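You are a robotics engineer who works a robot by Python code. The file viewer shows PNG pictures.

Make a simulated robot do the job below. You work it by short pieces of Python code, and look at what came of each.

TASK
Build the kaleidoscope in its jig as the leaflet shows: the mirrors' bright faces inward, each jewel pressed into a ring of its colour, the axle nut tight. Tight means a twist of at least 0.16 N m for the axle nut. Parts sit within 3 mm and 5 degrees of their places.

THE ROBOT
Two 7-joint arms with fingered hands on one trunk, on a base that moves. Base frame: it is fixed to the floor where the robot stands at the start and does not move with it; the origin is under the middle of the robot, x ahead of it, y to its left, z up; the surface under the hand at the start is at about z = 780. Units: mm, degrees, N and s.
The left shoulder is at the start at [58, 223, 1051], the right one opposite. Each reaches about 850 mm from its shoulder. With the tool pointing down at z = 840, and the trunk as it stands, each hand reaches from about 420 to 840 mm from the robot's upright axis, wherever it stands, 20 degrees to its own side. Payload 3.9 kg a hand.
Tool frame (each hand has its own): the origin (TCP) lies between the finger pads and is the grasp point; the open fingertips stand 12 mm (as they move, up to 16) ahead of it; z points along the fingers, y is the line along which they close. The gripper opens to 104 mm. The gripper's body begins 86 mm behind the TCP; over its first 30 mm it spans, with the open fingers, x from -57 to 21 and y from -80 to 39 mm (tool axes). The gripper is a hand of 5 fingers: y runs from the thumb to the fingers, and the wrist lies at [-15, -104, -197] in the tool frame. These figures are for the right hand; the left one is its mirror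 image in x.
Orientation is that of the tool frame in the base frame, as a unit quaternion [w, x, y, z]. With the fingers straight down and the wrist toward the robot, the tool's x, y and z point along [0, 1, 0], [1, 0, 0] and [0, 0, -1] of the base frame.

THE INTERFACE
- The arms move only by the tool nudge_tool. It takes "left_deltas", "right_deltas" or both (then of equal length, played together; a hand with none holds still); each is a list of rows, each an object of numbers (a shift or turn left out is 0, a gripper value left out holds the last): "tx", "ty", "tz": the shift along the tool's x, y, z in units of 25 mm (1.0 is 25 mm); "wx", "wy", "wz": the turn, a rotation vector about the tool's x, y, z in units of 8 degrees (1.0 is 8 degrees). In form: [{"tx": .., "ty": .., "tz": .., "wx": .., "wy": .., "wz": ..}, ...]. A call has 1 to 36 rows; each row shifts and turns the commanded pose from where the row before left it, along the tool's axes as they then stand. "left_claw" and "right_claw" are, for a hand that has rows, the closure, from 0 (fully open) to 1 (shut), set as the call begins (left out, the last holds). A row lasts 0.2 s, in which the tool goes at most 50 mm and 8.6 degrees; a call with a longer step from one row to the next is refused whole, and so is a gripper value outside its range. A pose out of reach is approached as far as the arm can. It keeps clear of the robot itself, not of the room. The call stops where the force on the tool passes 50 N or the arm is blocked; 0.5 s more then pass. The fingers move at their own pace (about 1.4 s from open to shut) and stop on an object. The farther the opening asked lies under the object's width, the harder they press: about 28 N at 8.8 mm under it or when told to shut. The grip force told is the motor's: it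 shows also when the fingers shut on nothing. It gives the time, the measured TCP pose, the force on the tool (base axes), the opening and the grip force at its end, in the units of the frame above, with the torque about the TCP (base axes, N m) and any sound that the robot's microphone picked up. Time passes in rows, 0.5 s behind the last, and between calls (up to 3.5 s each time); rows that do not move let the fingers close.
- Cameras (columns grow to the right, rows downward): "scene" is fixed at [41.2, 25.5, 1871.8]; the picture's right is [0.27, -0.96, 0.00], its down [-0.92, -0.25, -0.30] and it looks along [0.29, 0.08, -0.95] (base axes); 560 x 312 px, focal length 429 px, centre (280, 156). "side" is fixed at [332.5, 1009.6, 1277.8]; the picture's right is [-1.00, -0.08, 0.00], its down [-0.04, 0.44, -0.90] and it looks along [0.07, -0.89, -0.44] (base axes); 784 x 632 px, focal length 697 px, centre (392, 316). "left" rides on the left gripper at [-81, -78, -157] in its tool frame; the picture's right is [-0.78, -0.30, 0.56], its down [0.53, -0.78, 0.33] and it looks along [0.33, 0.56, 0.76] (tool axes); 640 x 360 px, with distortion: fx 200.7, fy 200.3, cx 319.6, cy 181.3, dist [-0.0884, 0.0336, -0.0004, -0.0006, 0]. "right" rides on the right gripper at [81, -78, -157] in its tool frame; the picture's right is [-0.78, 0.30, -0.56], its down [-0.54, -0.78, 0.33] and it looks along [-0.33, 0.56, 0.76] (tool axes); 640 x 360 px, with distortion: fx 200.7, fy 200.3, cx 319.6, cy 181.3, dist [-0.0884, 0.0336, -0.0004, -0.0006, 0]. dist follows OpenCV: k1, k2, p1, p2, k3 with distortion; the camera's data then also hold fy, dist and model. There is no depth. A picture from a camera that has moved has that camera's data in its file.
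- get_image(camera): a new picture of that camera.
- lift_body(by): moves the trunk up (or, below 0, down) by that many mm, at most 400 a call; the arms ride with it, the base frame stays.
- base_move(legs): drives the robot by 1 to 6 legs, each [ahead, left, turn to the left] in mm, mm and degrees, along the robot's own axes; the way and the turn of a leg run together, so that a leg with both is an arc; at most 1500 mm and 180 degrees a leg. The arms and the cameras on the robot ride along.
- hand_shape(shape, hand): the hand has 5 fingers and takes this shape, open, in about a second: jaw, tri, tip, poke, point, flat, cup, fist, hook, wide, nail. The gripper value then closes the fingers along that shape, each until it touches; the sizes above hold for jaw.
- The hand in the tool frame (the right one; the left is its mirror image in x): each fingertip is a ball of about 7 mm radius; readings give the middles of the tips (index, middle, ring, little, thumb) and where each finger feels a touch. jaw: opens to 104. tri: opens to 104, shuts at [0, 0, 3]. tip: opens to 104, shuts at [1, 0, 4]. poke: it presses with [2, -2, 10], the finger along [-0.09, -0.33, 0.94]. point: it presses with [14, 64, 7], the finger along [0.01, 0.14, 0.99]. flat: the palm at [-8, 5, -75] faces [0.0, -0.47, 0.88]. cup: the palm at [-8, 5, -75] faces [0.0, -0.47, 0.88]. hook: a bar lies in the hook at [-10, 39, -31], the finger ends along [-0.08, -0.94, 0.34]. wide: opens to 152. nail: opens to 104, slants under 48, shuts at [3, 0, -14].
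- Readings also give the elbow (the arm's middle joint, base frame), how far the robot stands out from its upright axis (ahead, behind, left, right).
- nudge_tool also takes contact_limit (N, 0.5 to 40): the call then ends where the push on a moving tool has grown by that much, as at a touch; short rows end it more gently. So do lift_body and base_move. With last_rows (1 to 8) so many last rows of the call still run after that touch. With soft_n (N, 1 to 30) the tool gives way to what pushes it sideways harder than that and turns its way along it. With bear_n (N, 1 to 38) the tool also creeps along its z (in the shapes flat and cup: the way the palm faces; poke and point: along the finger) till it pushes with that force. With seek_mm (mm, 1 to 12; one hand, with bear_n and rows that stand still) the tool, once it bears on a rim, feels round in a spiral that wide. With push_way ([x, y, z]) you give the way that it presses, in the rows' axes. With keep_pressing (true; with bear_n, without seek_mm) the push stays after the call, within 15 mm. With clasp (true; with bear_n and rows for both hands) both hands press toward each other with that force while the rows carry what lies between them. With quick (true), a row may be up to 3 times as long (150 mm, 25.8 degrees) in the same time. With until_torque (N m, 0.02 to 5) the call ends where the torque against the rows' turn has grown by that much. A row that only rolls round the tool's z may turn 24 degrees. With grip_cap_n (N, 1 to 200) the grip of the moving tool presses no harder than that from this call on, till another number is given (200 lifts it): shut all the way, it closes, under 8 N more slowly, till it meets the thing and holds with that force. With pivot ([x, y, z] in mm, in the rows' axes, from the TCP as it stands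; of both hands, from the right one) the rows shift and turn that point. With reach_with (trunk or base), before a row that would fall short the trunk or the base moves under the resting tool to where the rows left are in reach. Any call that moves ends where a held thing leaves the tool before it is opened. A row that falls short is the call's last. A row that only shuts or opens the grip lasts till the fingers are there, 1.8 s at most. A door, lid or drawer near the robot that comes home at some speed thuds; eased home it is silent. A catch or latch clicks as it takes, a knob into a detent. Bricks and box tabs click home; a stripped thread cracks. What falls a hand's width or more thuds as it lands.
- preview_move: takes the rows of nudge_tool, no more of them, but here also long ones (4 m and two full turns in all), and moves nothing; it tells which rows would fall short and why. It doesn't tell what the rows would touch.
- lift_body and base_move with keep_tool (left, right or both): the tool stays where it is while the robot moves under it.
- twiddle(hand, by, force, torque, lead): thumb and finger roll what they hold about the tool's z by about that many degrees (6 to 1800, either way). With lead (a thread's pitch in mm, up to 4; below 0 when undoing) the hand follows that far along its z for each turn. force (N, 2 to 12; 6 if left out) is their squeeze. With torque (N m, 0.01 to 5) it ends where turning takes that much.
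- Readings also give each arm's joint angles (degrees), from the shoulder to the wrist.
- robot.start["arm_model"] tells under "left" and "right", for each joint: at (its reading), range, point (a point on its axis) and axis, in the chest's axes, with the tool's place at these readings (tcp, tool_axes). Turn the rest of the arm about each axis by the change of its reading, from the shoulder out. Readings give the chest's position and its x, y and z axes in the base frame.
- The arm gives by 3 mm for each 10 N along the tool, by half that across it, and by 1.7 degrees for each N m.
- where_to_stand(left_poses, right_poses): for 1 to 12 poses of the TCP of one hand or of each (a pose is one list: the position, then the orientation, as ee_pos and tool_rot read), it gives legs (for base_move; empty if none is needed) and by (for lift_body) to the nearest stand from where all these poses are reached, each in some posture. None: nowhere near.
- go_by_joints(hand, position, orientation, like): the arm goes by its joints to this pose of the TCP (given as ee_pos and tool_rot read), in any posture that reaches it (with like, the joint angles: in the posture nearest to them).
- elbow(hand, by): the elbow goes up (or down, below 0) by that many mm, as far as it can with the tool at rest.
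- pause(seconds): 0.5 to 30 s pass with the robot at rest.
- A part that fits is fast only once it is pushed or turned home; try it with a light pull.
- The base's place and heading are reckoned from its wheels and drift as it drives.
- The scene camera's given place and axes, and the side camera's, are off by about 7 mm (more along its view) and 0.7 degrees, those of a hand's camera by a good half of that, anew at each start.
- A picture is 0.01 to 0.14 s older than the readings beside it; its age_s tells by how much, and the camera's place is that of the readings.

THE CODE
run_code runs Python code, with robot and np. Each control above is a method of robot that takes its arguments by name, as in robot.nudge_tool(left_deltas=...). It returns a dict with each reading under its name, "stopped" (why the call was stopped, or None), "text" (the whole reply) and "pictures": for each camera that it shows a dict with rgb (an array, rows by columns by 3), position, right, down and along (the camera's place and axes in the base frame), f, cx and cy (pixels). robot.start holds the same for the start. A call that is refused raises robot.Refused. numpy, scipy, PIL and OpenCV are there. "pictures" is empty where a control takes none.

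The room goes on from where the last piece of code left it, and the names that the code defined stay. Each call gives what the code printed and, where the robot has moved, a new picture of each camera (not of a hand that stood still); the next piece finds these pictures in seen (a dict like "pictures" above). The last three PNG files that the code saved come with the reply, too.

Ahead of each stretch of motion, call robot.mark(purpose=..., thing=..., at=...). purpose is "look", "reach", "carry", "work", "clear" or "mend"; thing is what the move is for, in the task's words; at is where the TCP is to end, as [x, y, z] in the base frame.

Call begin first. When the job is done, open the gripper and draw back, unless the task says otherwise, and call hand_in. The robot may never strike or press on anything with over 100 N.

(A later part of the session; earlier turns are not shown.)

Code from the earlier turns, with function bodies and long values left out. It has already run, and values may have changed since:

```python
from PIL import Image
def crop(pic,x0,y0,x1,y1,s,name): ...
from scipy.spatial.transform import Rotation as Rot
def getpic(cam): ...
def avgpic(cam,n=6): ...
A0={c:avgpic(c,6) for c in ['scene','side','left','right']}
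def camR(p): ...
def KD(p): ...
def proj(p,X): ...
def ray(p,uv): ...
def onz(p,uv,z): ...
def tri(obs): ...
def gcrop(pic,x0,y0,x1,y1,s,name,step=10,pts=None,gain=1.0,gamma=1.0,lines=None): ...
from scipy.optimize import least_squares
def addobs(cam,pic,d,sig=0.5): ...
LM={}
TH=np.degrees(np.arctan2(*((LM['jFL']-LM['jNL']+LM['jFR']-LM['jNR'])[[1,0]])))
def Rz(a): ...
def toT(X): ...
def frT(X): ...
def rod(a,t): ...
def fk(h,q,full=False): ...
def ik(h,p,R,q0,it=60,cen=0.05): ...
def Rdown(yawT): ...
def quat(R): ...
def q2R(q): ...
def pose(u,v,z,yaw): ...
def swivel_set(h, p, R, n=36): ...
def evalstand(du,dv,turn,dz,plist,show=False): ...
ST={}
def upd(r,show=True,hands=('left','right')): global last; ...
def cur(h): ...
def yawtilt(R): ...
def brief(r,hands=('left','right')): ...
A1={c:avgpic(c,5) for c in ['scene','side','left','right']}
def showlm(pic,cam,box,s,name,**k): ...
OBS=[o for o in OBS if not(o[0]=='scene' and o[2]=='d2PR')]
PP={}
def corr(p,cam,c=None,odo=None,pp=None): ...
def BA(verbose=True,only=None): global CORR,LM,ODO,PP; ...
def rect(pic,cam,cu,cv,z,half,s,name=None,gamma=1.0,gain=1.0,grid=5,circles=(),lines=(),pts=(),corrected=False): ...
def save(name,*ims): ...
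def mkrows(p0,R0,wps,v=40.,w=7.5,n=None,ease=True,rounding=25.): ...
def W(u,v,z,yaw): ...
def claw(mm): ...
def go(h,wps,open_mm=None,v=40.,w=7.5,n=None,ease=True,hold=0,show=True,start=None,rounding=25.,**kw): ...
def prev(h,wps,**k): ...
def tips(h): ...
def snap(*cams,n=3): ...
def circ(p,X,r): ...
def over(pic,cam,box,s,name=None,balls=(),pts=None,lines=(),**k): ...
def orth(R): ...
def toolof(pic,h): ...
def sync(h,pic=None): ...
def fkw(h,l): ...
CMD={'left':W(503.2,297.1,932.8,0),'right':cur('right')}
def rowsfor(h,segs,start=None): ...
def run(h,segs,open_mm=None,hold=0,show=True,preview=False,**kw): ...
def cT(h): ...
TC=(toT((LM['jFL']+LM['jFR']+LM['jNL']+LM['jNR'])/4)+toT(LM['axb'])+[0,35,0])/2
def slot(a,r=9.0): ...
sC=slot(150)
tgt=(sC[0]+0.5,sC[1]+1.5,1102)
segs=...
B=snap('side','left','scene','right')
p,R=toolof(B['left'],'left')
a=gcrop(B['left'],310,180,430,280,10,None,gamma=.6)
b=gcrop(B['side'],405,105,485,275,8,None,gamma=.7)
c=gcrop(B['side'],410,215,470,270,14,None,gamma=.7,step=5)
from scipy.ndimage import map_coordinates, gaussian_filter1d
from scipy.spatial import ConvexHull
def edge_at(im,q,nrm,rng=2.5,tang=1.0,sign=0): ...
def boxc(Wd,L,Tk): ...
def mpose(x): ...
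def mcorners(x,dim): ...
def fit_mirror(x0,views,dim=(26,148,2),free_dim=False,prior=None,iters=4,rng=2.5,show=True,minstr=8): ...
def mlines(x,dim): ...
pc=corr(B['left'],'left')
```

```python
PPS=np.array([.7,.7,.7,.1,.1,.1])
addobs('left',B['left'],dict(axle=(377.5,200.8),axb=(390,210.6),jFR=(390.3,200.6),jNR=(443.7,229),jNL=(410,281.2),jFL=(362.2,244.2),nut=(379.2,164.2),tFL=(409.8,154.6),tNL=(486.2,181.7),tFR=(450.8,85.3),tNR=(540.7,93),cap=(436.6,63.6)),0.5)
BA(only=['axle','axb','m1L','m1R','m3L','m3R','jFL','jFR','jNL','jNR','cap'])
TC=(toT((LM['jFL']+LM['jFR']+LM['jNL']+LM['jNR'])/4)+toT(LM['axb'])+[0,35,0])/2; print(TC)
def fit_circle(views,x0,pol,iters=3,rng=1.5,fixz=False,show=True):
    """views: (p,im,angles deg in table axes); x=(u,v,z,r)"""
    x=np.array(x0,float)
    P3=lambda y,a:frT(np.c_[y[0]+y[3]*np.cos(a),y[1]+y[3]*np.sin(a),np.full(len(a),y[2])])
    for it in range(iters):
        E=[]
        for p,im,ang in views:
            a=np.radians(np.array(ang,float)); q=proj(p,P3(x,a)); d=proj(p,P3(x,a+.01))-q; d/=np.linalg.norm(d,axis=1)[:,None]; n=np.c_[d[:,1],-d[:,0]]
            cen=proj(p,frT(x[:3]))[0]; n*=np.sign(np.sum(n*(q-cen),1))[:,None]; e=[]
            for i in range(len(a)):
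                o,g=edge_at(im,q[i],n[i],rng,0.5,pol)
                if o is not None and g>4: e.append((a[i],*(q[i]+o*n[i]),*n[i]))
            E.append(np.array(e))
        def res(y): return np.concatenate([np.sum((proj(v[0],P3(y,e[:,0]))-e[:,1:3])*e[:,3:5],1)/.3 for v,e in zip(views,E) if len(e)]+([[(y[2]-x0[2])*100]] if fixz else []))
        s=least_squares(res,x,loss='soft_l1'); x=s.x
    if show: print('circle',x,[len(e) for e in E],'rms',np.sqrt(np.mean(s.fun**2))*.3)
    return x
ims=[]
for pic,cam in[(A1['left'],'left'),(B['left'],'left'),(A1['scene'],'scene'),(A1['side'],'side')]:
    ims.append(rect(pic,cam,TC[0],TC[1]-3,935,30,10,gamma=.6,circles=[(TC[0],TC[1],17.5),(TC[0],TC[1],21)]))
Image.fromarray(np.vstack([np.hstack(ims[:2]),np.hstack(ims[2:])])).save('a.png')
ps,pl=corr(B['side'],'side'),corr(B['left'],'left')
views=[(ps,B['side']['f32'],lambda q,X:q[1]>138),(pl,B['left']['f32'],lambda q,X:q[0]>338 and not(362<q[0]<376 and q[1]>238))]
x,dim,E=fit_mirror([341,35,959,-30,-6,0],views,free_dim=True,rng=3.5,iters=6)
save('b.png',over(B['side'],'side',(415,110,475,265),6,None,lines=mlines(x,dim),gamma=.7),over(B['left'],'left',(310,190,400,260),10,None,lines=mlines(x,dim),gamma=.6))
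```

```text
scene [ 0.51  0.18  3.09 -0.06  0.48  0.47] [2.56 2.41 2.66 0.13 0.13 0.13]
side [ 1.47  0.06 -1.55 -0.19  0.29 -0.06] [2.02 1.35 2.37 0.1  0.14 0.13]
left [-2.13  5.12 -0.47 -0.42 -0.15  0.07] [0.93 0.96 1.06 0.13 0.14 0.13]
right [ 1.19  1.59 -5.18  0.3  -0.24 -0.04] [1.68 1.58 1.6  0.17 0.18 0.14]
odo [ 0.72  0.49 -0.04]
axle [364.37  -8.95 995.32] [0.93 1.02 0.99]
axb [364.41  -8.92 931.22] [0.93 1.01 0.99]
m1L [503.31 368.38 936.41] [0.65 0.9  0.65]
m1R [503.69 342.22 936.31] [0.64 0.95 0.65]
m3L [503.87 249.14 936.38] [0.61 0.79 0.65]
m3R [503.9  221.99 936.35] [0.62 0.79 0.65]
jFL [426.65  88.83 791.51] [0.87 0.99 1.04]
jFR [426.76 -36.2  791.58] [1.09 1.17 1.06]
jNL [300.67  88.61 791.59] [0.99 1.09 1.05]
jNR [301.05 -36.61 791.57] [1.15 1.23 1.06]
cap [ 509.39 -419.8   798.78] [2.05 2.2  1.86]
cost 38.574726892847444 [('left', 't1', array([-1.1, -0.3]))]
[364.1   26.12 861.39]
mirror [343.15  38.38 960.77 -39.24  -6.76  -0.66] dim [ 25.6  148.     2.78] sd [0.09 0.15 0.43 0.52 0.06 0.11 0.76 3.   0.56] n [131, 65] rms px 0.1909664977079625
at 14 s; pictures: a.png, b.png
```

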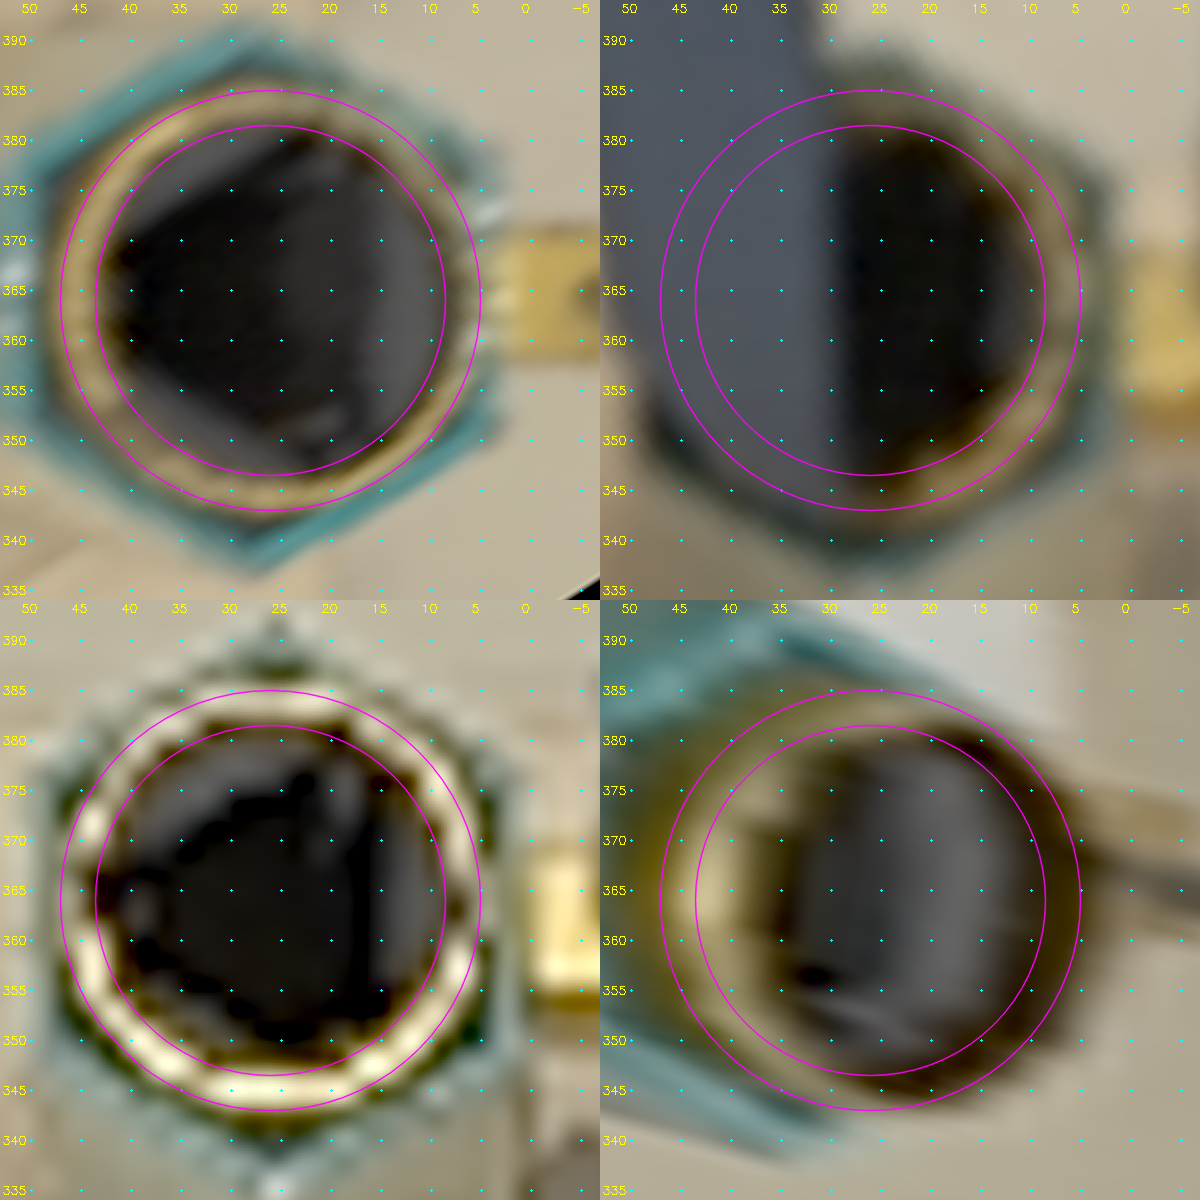

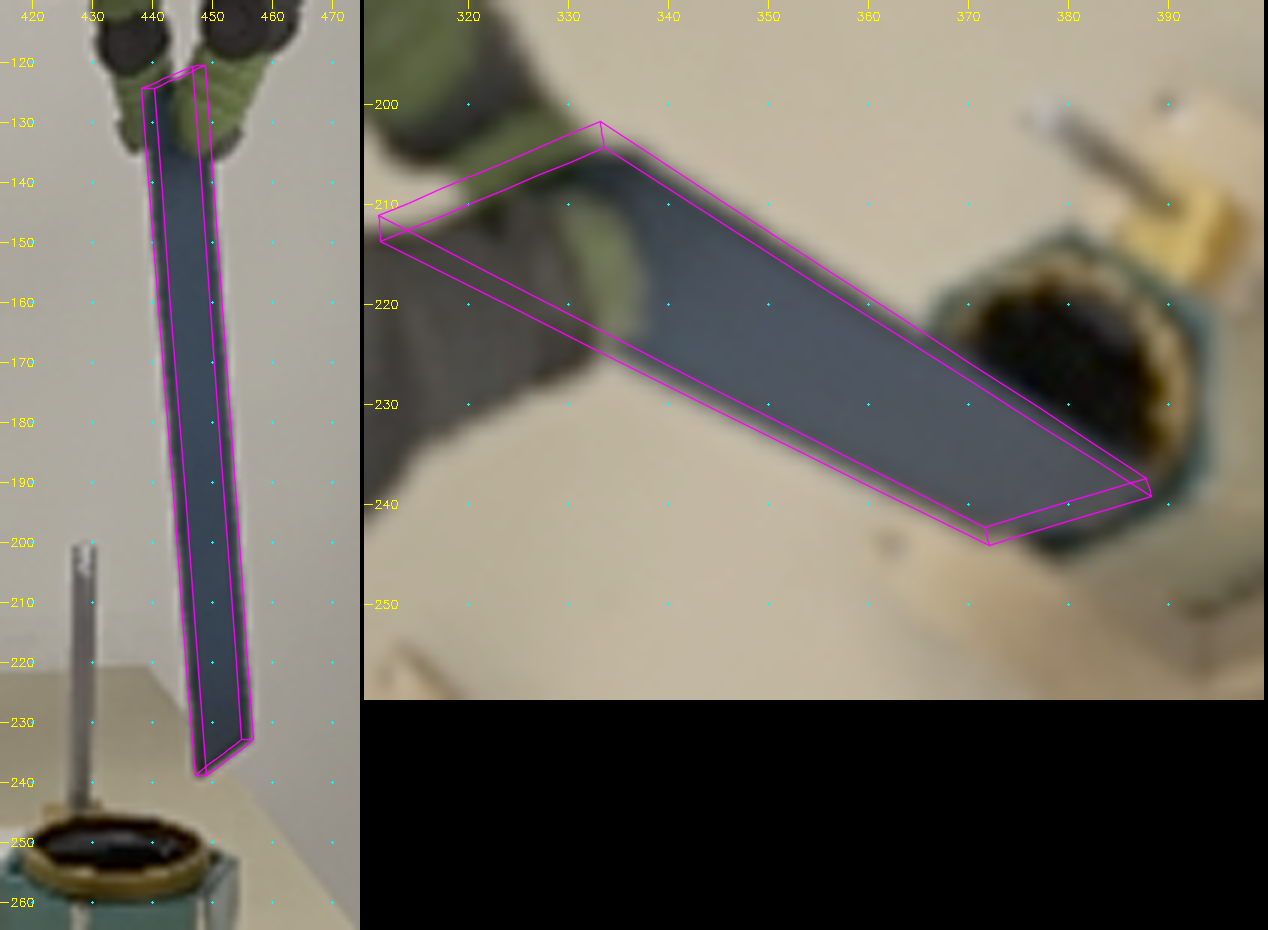

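```python
for dim in[(26,146,2),(25.5,146,2),(26.5,146,2),(26,146,1.5),(26,146,2.5),(27,146,2)]:
    xx,_,_=fit_mirror(x,views,dim=dim,iters=3,rng=2)
pcn=corr(B['scene'],'scene')
xx,dim,_=fit_mirror(x,views,dim=(26,146,2),iters=3,rng=2)
a=over(B['scene'],'scene',(250,120,290,165),18,None,lines=mlines(xx,dim),gamma=.6,step=5)
b=over(B['left'],'left',(360,220,400,252),20,None,lines=mlines(xx,dim),gamma=.6,step=5)
save('a.png',a,b)
# tube interior at the plane of the liner's top
ims=[rect(pic,cam,TC[0],TC[1],z,22,17,gamma=.5,gain=1.5,lines=[[slot(a,9)+13*np.array([-np.sin(np.radians(a)),np.cos(np.radians(a))])*s for s in(-1,1)] for a in(30,150,270)]) for pic,cam,z in[(A1['left'],'left',931),(A1['scene'],'scene',931)]]
save('b.png',*ims)
ims=[rect(pic,cam,TC[0],TC[1],z,22,17,gamma=.5,gain=1.5) for pic,cam,z in[(A1['left'],'left',931),(A0['left'],'left',931)]]
save('c.png',*ims)
```

```text
mirror [343.12  38.46 960.41 -40.24  -6.8   -0.67] dim [ 26. 146.   2.] sd [0.09 0.15 0.38 0.18 0.06 0.1 ] n [132, 65] rms px 0.23775013641756998
mirror [343.08  38.33 960.38 -40.73  -6.82  -0.7 ] dim [ 25.5 146.    2. ] sd [0.1  0.17 0.39 0.2  0.07 0.11] n [132, 65] rms px 0.3090556810928638
mirror [343.14  38.46 960.4  -39.93  -6.76  -0.71] dim [ 26.5 146.    2. ] sd [0.09 0.13 0.38 0.17 0.06 0.09] n [131, 65] rms px 0.20724883282052384
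mirror [343.05  38.33 960.18 -41.24  -6.82  -0.76] dim [ 26.  146.    1.5] sd [0.1  0.19 0.39 0.19 0.07 0.11] n [131, 64] rms px 0.3411139914193868
mirror [343.15  38.42 960.61 -39.47  -6.76  -0.68] dim [ 26.  146.    2.5] sd [0.09 0.13 0.37 0.17 0.06 0.09] n [131, 65] rms px 0.18793851700007208
mirror [343.14  38.46 960.46 -39.74  -6.74  -0.75] dim [ 27. 146.   2.] sd [0.09 0.14 0.39 0.17 0.06 0.1 ] n [131, 64] rms px 0.20523345124691855
mirror [343.12  38.46 960.41 -40.24  -6.8   -0.67] dim [ 26. 146.   2.] sd [0.09 0.15 0.38 0.18 0.06 0.1 ] n [132, 65] rms px 0.23775013641756998
at 14 s; pictures: a.png, b.png, c.png
```

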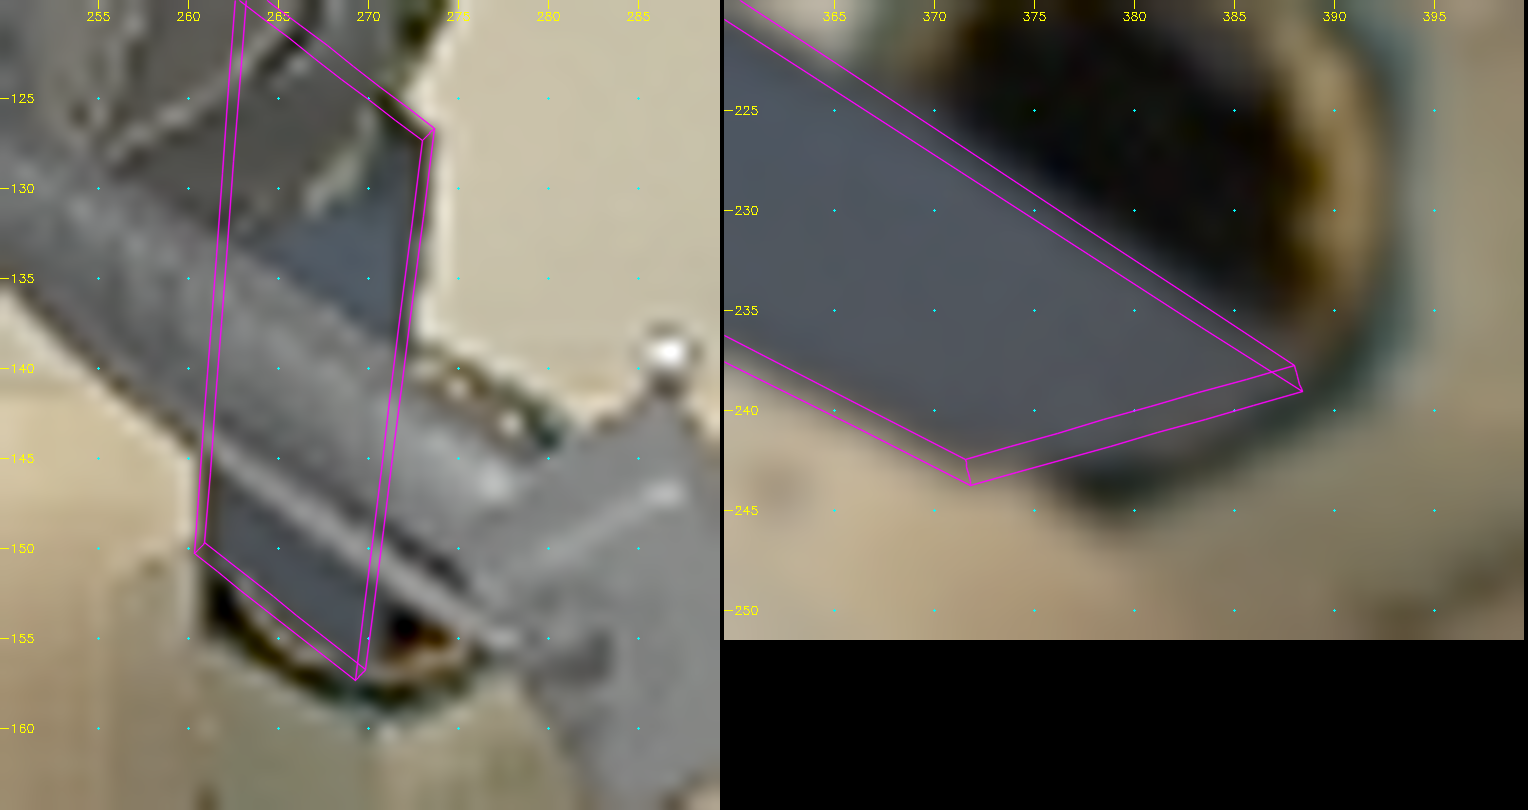

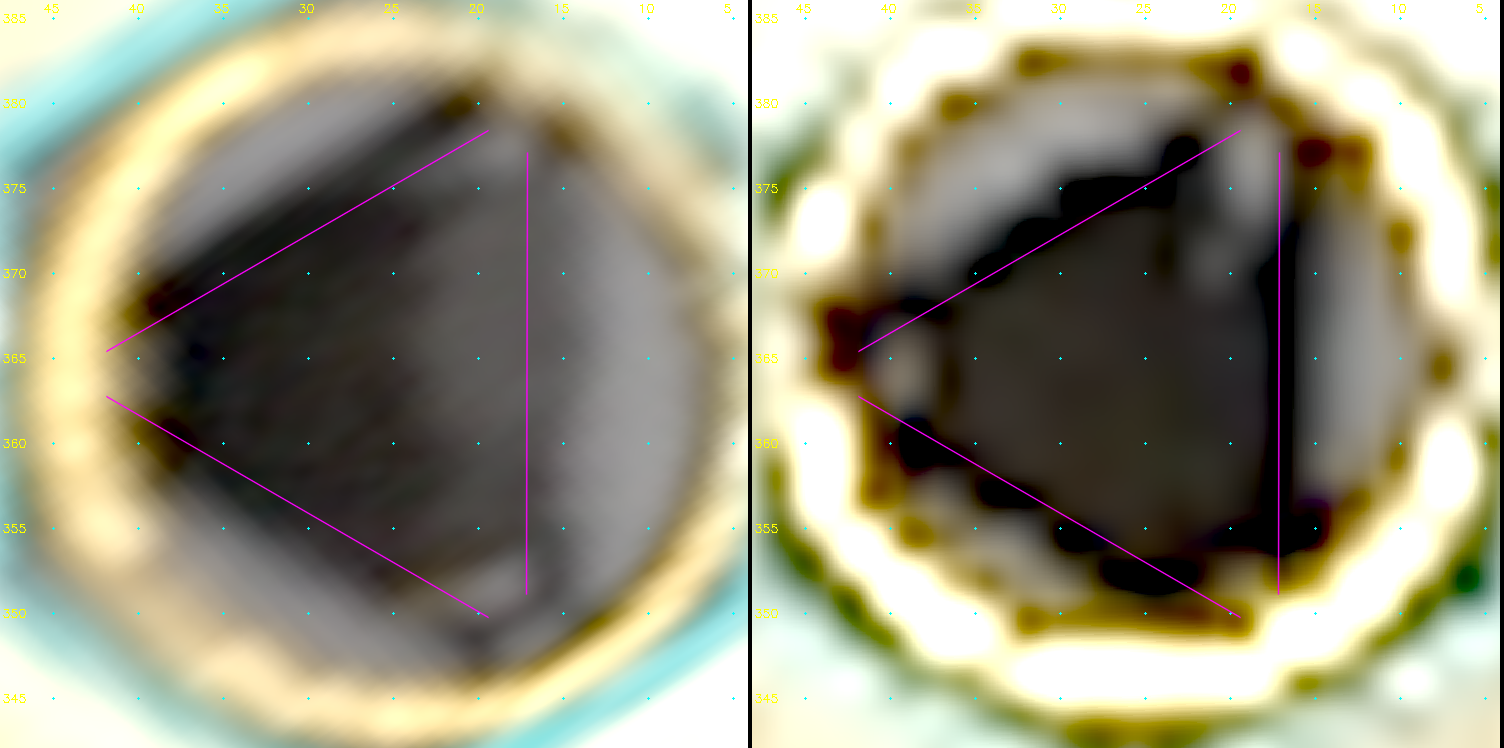

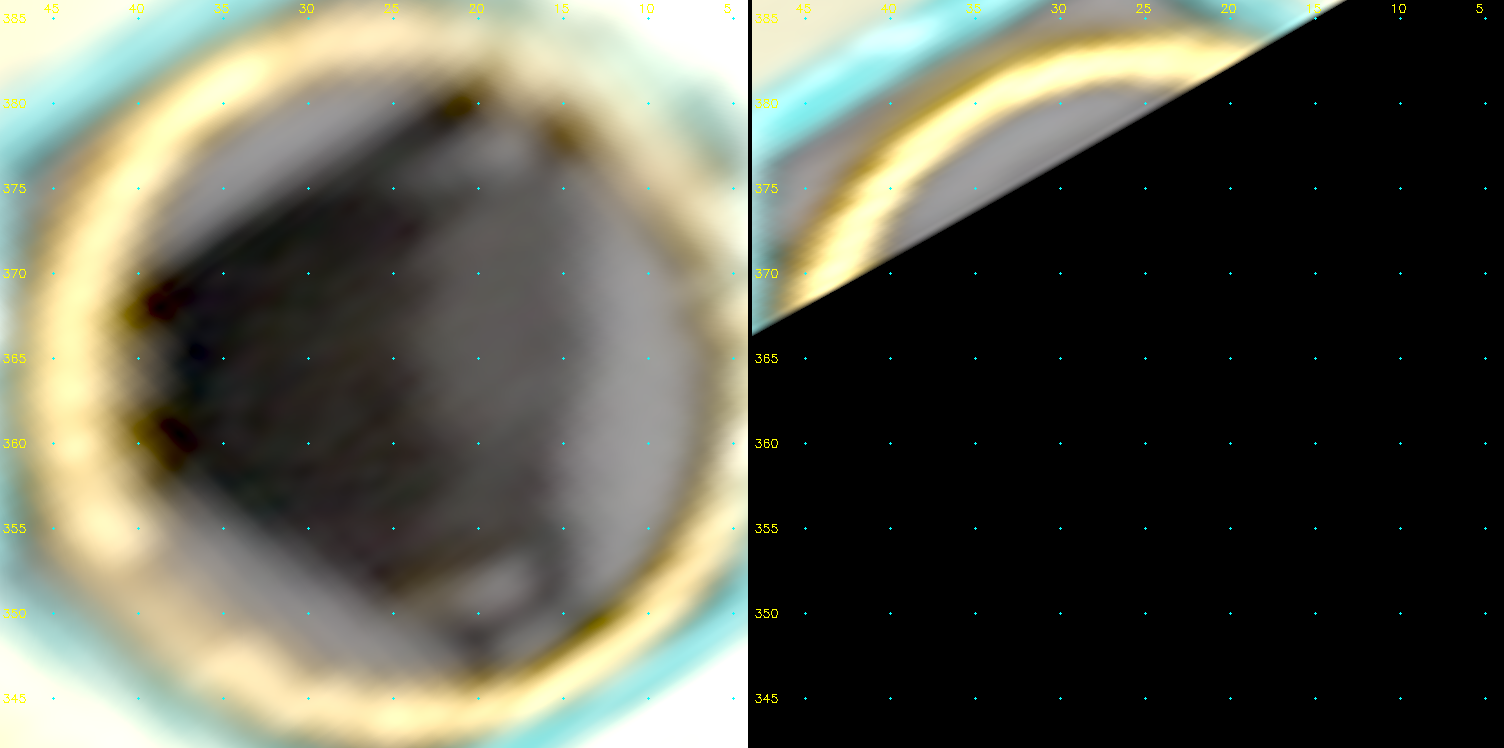

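```python
def mirror_to(x,tgt,h='left'):
    pm,Rm=mpose(x); pt,Rt=mpose(tgt); Rc=Rt@Rm.T; p,R=CMD[h]
    return (pt+Rc@(p-pm),Rc@R)
RS=9.7; sC=slot(150,RS); print(sC)
x=np.array([343.1,38.3,960.4,-39.6,-6.8,-0.7])
tg=[sC[0],sC[1],943,-30,0,0]
w1=mirror_to(x,[sC[0],sC[1],955,-30,0,0]); w2=mirror_to(x,tg); print(toT(w2[0]),yawtilt(w2[1]))
segs=[([w1,w2],dict(n=5))]
run('left',segs,preview=True); run('left',segs,hold=1)
B=snap('side','left','scene')
def reg(pic,cam,d,sig=0.5):
    """register one hand picture on known landmarks"""
    X=np.array([LM[k] for k in d]); uv=np.array(list(d.values()),float)
    s=least_squares(lambda pp:np.r_[((proj(corr(pic,cam,pp=pp),X)-uv)/sig).ravel(),pp/PPS],np.zeros(6)); PP[id(pic)]=s.x
    print('reg',s.x,'res',np.abs(s.fun[:-6]).max()*sig)
over(B['left'],'left',(320,150,470,300),8,'a.png',pts=list(LM.values()),lines=mlines(tg,dim),gamma=.6)
save('b.png',over(B['side'],'side',(415,120,475,275),6,None,lines=mlines(tg,dim),gamma=.7),over(B['scene'],'scene',(250,120,290,165),18,None,lines=mlines(tg,dim),gamma=.6,step=5))
```

```text
[355.7   30.97]
[ 354.9    34.09 1085.37] (np.float64(-20.415111432737795), array([ 6.22, -2.79]))
5 every row is in reach
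t 15.8 stopped: None
  left T [ 355.89   35.77 1086.8 ] yaw -21.0 tilt [ 6.2  -2.64] F [-0.31  0.4   0.1 ] M [-0.01, 0.02, 0.0] open 0.0 grip 9.7
     q [110.3, 36.5, -71.3, 124.1, 71.5, -99.1, 78.1] elbowT [ 315.  375. 1182.]
  > left_touch: [[-1.5, -0.1, 3.4], -, -, -, [-2.4, -0.3, 4.0]]
  > left joints allow a turn about the tool's z of: [220.0, -140.0]
   err T [0.99 1.69 1.43] rot [0.08 0.14 0.54] rows 6
at 16 s; pictures: scene, left, side, a.png, b.png
```

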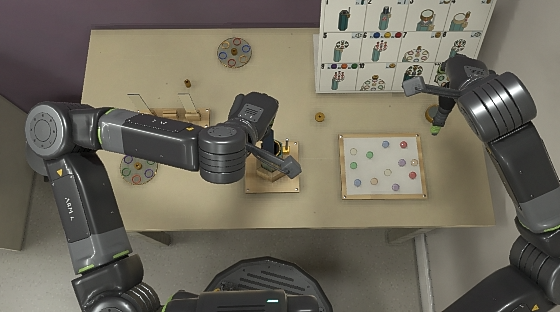

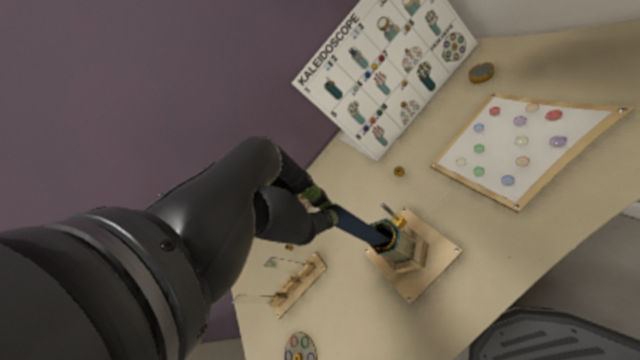

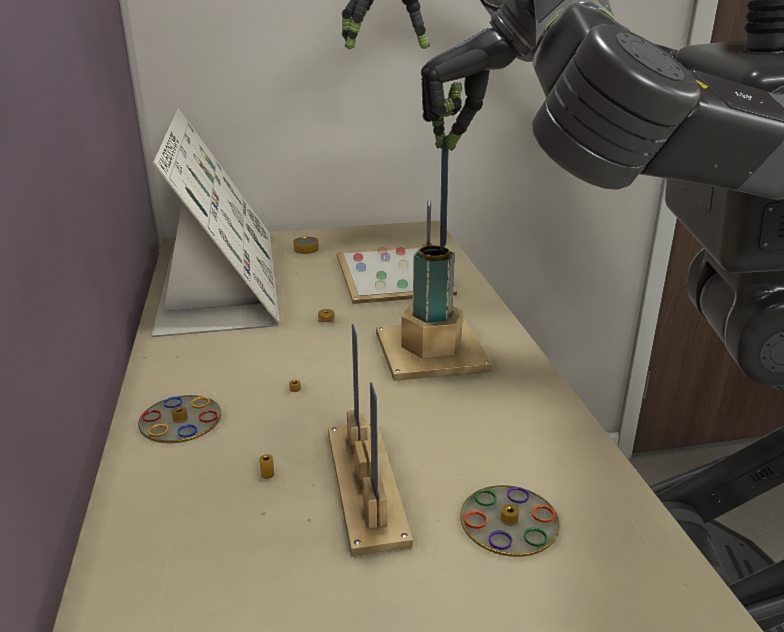

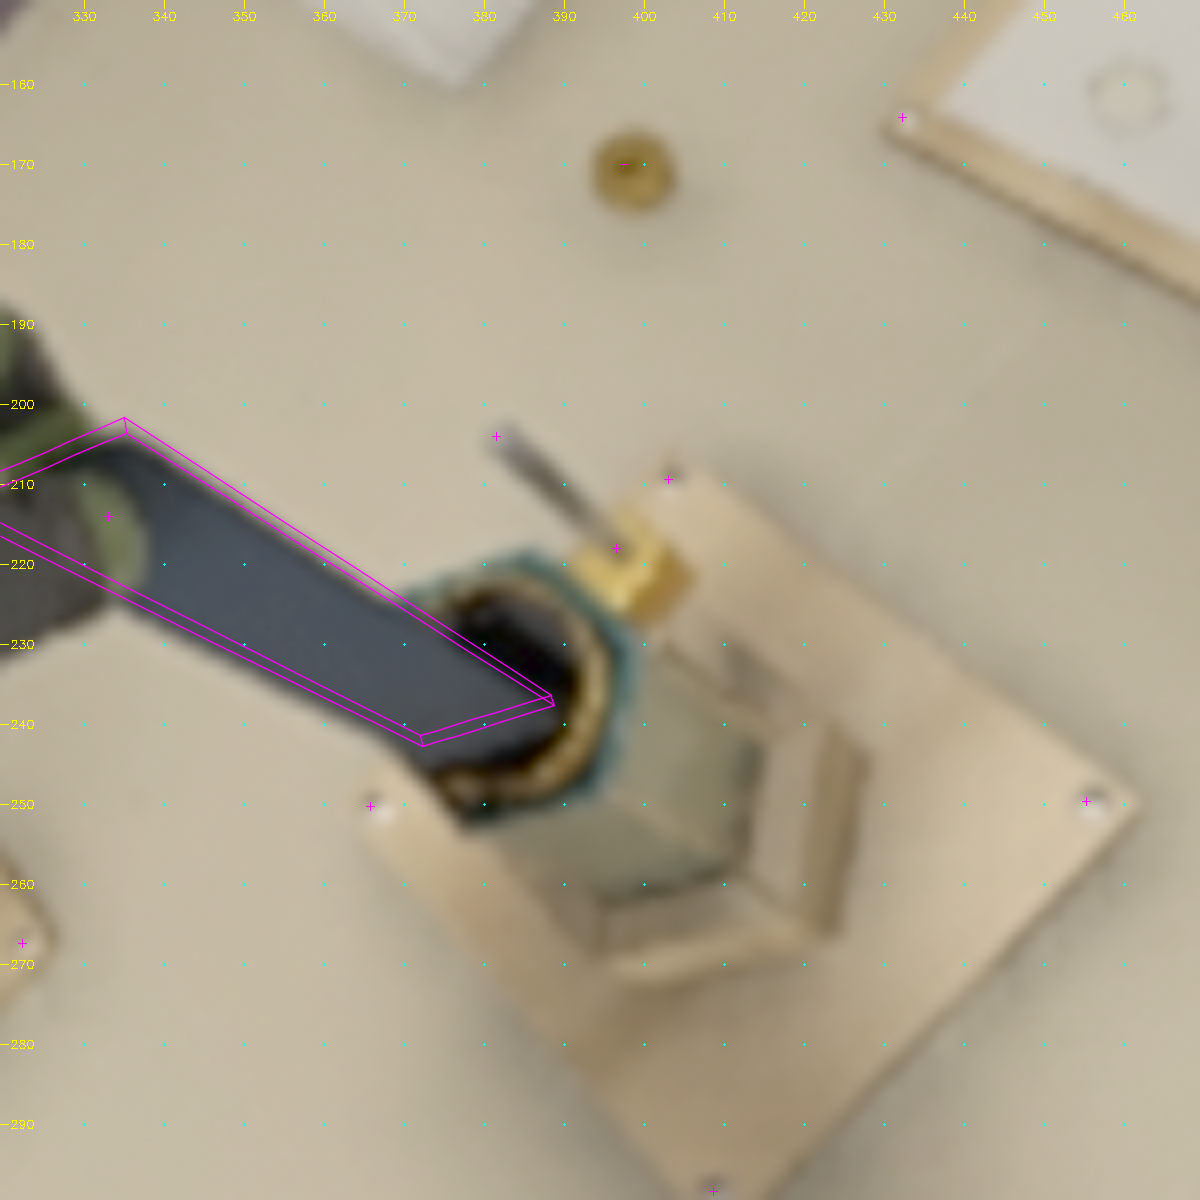

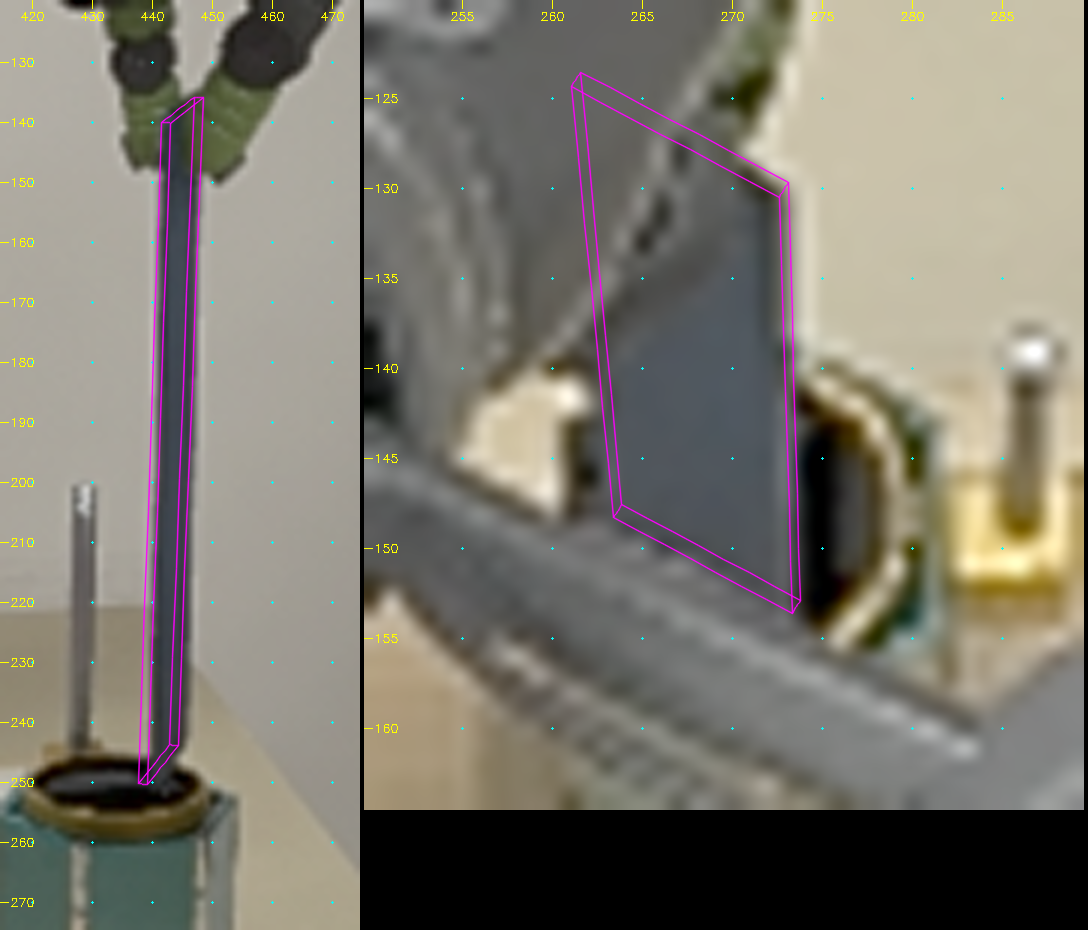

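```python
reg(B['left'],'left',dict(axle=(382.2,204),axb=(397,218.3),jFR=(403.6,209.3),jNR=(456.2,249.7),jNL=(408.6,298.5),jFL=(366.7,250.3),nut=(397.9,170.2),tFL=(432.7,164.2)))
ps,pl,pcn=corr(B['side'],'side'),corr(B['left'],'left'),corr(B['scene'],'scene')
views=[(ps,B['side']['f32'],lambda q,X:152<q[1]<244),(pl,B['left']['f32'],lambda q,X:q[0]>338 and not(364<q[0]<373.5 and q[1]>238) and not(366<q[0]<378 and q[1]<232)),(pcn,B['scene']['f32'],lambda q,X:q[0]>272 and (132<q[1]<138 or 143<q[1]<151))]
x0=[353,33,943,-30,-1,0]
for dim in[(26,146,2),(26.5,146,2),(26,146,2.5)]:
    x,_,_=fit_mirror(x0,views,dim=dim,iters=5,rng=3,minstr=6,prior=lambda y,d:(y[2]-943.5)/1.)
dim=(26.3,146,2.2); x,_,_=fit_mirror(x0,views,dim=dim,iters=5,rng=3,minstr=6,prior=lambda y,d:(y[2]-943.5)/1.)
def slotrel(x,a):
    n=np.array([np.cos(np.radians(a)),np.sin(np.radians(a))]); t=np.array([-n[1],n[0]]); d=x[:2]-TC[:2]; print('radial %.2f along %.2f z %.1f'%(d@n,d@t,x[2]))
slotrel(x,150)
ring=lambda r_,z:frT(np.c_[TC[0]+r_*np.cos(np.linspace(0,6.284,49)),TC[1]+r_*np.sin(np.linspace(0,6.284,49)),np.full(49,z)])
save('a.png',over(B['left'],'left',(355,210,410,260),18,None,lines=mlines(x,dim)+[ring(19,935)],gamma=.6,step=5),over(B['side'],'side',(415,215,460,265),14,None,lines=mlines(x,dim)+[ring(19,935)],gamma=.6,step=5))
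```

```text
reg [-0.33  0.    0.12 -0.   -0.06 -0.  ] res 0.578232719103994
mirror [353.88  33.41 939.73 -29.33  -1.03  -0.03] dim [ 26. 146.   2.] sd [0.1  0.16 0.65 0.17 0.06 0.11] n [122, 57, 8] rms px 0.2553508198125626
mirror [353.9   33.41 939.62 -29.26  -1.    -0.09] dim [ 26.5 146.    2. ] sd [0.1  0.15 0.64 0.16 0.06 0.1 ] n [122, 57, 8] rms px 0.2223586246909641
mirror [353.91  33.33 940.31 -28.55  -0.98  -0.11] dim [ 26.  146.    2.5] sd [0.1  0.16 0.65 0.16 0.06 0.11] n [123, 58, 9] rms px 0.2216478667771977
mirror [353.89  33.36 939.99 -28.96  -0.99  -0.11] dim [ 26.3 146.    2.2] sd [0.1  0.15 0.65 0.16 0.06 0.1 ] n [122, 57, 8] rms px 0.2185907941998329
radial 12.45 along -1.17 z 940.0
at 16 s; pictures: a.png
```

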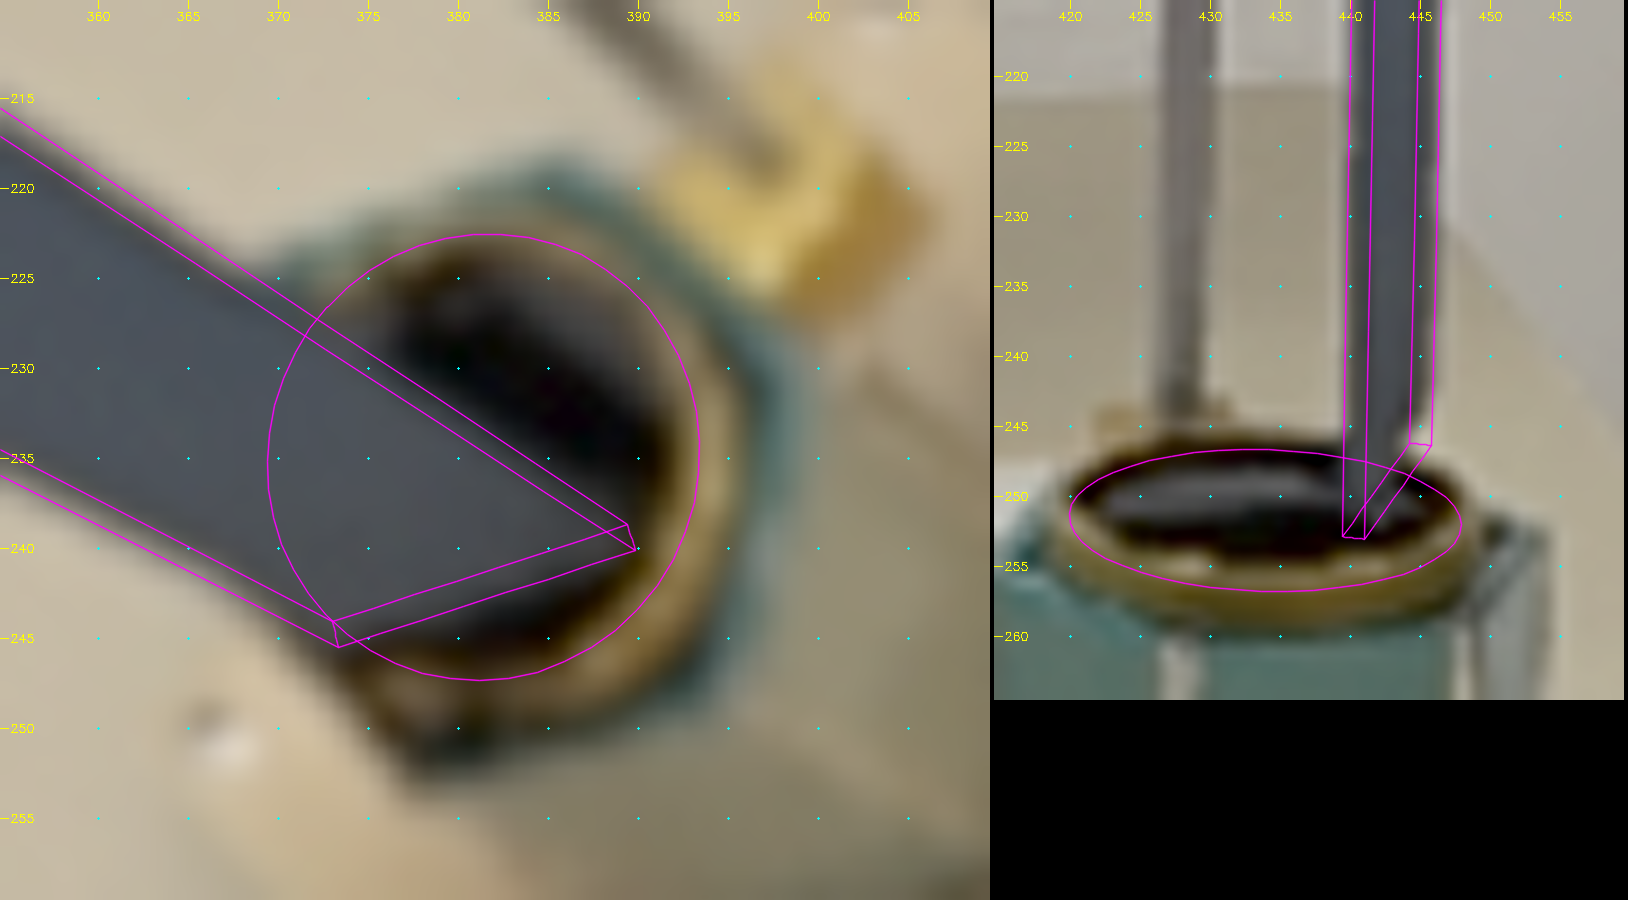

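```python
def shift(h,du,dv,dz,dyaw=0):
    p,R=CMD[h]; return (p+frT([du,dv,dz]),Rz(dyaw)@R)
run('left',[([shift('left',1.9,-2.2,-5.5,-0.7)],dict(n=2))],hold=1)
B=snap('side','left','scene')
def track(pic,cam,refpic,names,half=6):
    """find landmarks in a new hand picture by matching patches warped from a registered one"""
    pr=corr(refpic,cam); pn=corr(pic,cam); out={}
    g1=refpic['f32'].mean(2).astype(np.float32); g2=pic['f32'].mean(2).astype(np.float32)
    for n in names:
        X=LM[n]; q=proj(pn,X)[0]
        if not(half+4<q[0]<636-half and half+4<q[1]<356-half): continue
        jj,ii=np.meshgrid(np.arange(-half,half+1),np.arange(-half,half+1)); uv=np.c_[jj.ravel(),ii.ravel()]+q
        ur=proj(pr,onz(pn,uv,X[2])); t=map_coordinates(g1,[ur[:,1],ur[:,0]],order=3); t=(t-t.mean())/t.std()
        def f(d):
            v=map_coordinates(g2,[uv[:,1]+d[1],uv[:,0]+d[0]],order=1); return (v-v.mean())/v.std()-t
        s=least_squares(f,[0.1,0.1],diff_step=None,x_scale=1,method='trf',jac='3-point')
        if np.mean(s.fun**2)<0.25 and np.abs(s.x).max()<3: out[n]=q+s.x
    return out
REF=A_ref=[o[1] for o in OBS if o[0]=='left'][-1]
d=track(B['left'],'left',REF,['axb','jFR','jNR','jNL','nut','tFL','tNL']); print(d); reg(B['left'],'left',d,0.3)
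def mfit(x0,zp,okl,oks=lambda q,X:152<q[1]<242,okc=None,dim=(26.3,146,2.2)):
    ps,pl,pcn=corr(B['side'],'side'),corr(B['left'],'left'),corr(B['scene'],'scene')
    views=[(ps,B['side']['f32'],oks),(pl,B['left']['f32'],okl)]
    x,_,_=fit_mirror(x0,views,dim=dim,iters=5,rng=3,minstr=6,prior=lambda y,d:(y[2]-zp)/.3); return x
okl=lambda q,X:q[0]>338 and X[2]>975
x=mfit([355.7,31,938,-30,-1,0],938,okl,lambda q,X:158<q[1]<242); slotrel(x,150)
save('a.png',over(B['left'],'left',(355,210,410,260),18,None,lines=mlines(x,dim)+[ring(19.5,935)],gamma=.6,step=5),over(B['side'],'side',(415,215,460,265),14,None,lines=mlines(x,dim)+[ring(19.5,935)],gamma=.6,step=5))
```

```text
t 16.5 stopped: None
  left T [ 357.6    32.92 1079.9 ] yaw -21.3 tilt [ 5.89 -2.81] F [ 0.13  0.48 -0.3 ] M [0.02, -0.01, 0.02] open 0.0 grip 9.7
     q [109.4, 36.4, -71.7, 124.1, 70.6, -98.3, 77.7] elbowT [ 320.  376. 1180.]
  > left_touch: [[-1.7, 1.3, 3.9], -, -, -, [-2.2, -1.4, 4.0]]
  > left joints allow a turn about the tool's z of: [220.0, -140.0]
   err T [0.8  1.03 0.03] rot [ 0.3  -0.05  0.15] rows 3
{'axb': array([394.76, 218.95]), 'jFR': array([401.15, 209.48]), 'jNR': array([454.64, 250.43]), 'nut': array([396.02, 170.18]), 'tFL': array([431.48, 164.17]), 'tNL': array([515.07, 205.53])}
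reg [ 0.59  0.03 -0.19 -0.07  0.03 -0.06] res 0.5807145639317355
mirror [354.9   30.38 938.   -29.56  -0.92  -0.2 ] dim [ 26.3 146.    2.2] sd [0.12 0.22 0.3  0.18 0.07 0.14] n [112, 50] rms px 0.19929033747348748
radial 10.09 along 0.91 z 938.0
at 17 s; pictures: scene, left, side, a.png
```

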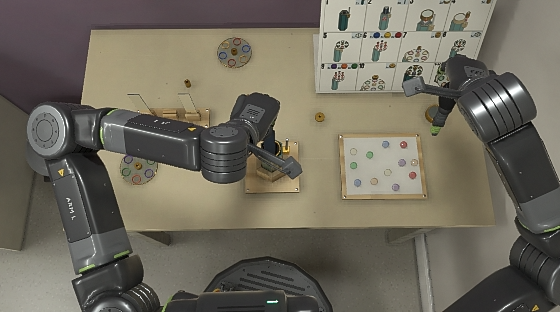

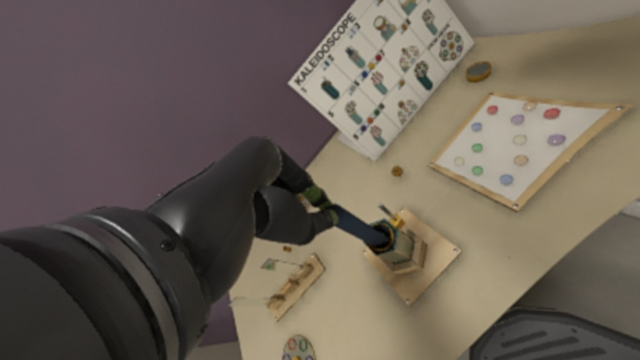

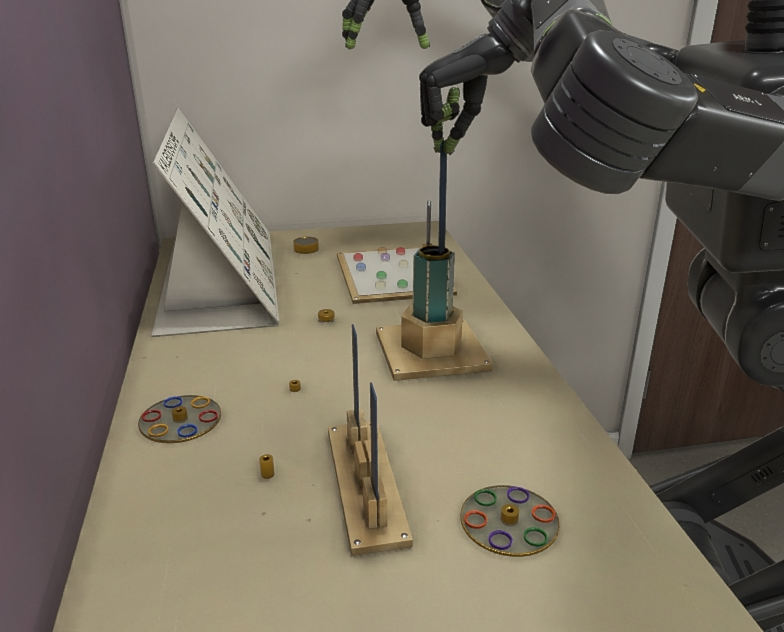

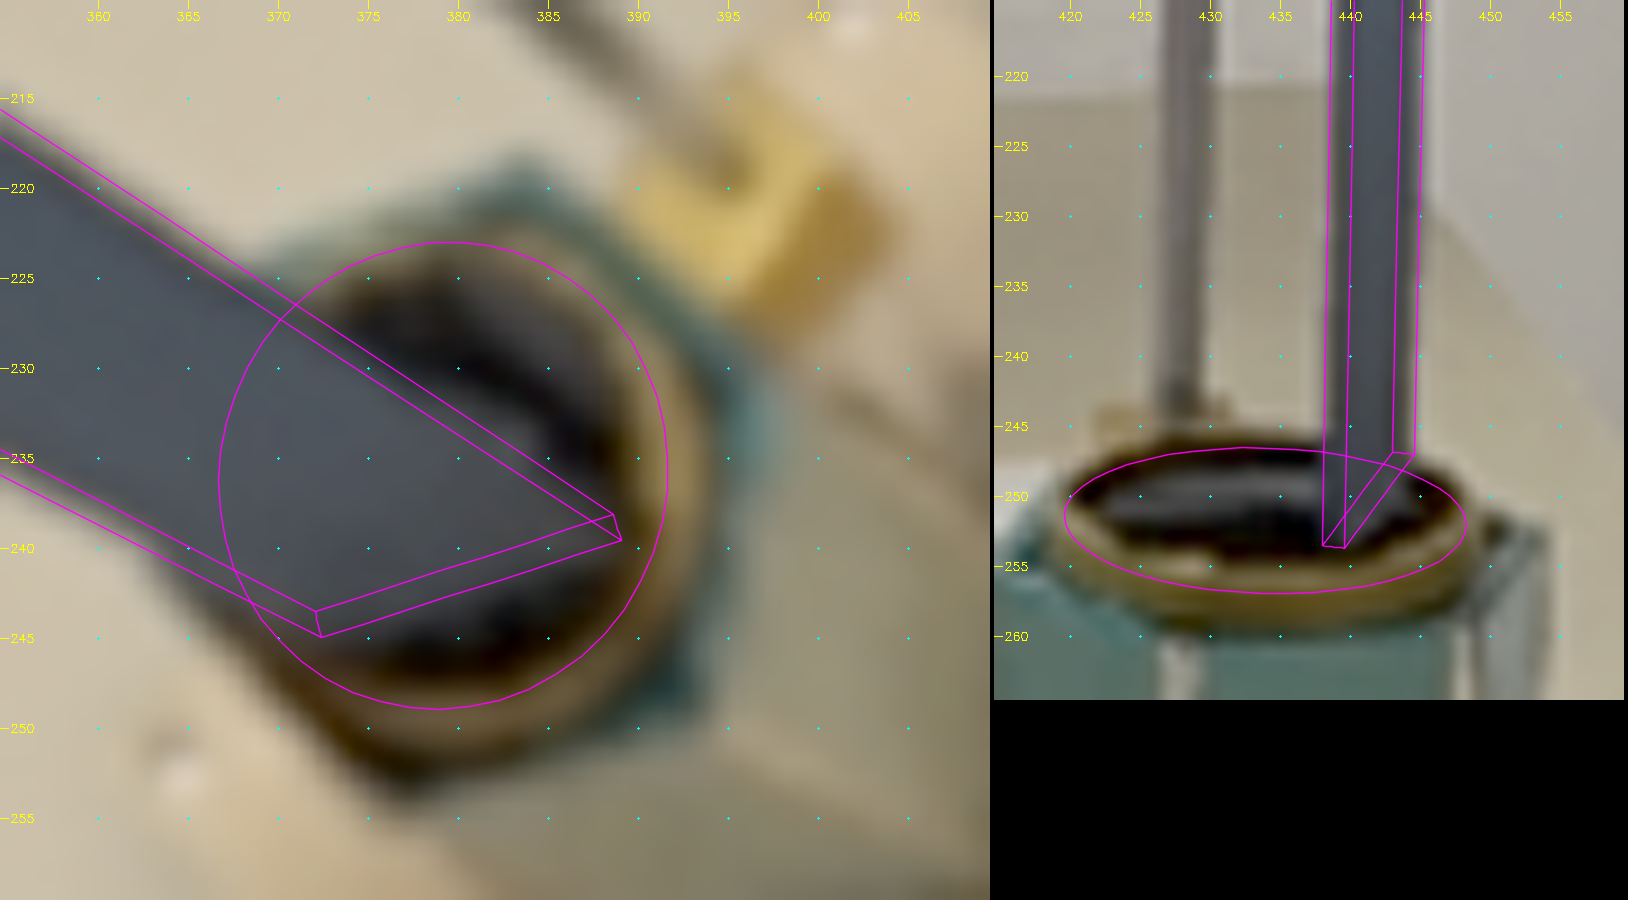

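```python
robot.mark(purpose='work',thing='mirror',at=list(frT([356,32,945])))
run('left',[([shift('left',0.5,0.4,-2)],dict(n=1)),([shift('left',0.5,0.4,-16)],dict(n=11,ease=False))],hold=2,contact_limit=2)
B=snap('side','left','scene')
d=track(B['left'],'left',REF,['axb','jFR','jNR','jNL','nut','tFL','tNL']); reg(B['left'],'left',d,0.3)
zp=toT(cur('left')[0])[2]-142.5
x=mfit([355.7,31,zp,-30,-1,0],zp,okl,lambda q,X:170<q[1]<242); slotrel(x,150)
save('a.png',over(B['left'],'left',(315,195,410,260),11,None,lines=mlines(x,dim)+[ring(19.5,935)],gamma=.6,step=5),over(B['side'],'side',(415,140,460,265),7,None,lines=mlines(x,dim)+[ring(19.5,935)],gamma=.6,step=5))
```

```text
t 19.5 stopped: None
  left T [ 357.71   33.71 1064.8 ] yaw -21.1 tilt [ 5.94 -2.65] F [0.64 1.17 0.2 ] M [-0.04, 0.01, -0.01] open 0.0 grip 10.4
     q [107.5, 37.0, -72.8, 125.6, 68.4, -97.5, 78.6] elbowT [ 319.  379. 1174.]
  > left_mean force: [-0.21, -0.19, -0.32]
  > left_touch: [[-2.9, 1.0, 3.5], -, -, -, [-2.0, -1.3, 4.4]]
  > right_mean force: [-0.05, -0.03, 0.19]
  > left joints allow a turn about the tool's z of: [230.0, -130.0]
   err T [0.41 1.43 0.93] rot [0.31 0.12 0.  ] rows 14
reg [-0.07 -0.21  0.01 -0.04 -0.   -0.04] res 0.2843310424322567
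mirror [355.03  30.09 922.3  -29.33  -0.91  -0.47] dim [ 26.3 146.    2.2] sd [0.16 0.3  0.3  0.19 0.08 0.18] n [95, 39] rms px 0.23623900700486433
radial 9.84 along 1.10 z 922.3
at 20 s; pictures: scene, left, side, a.png
```

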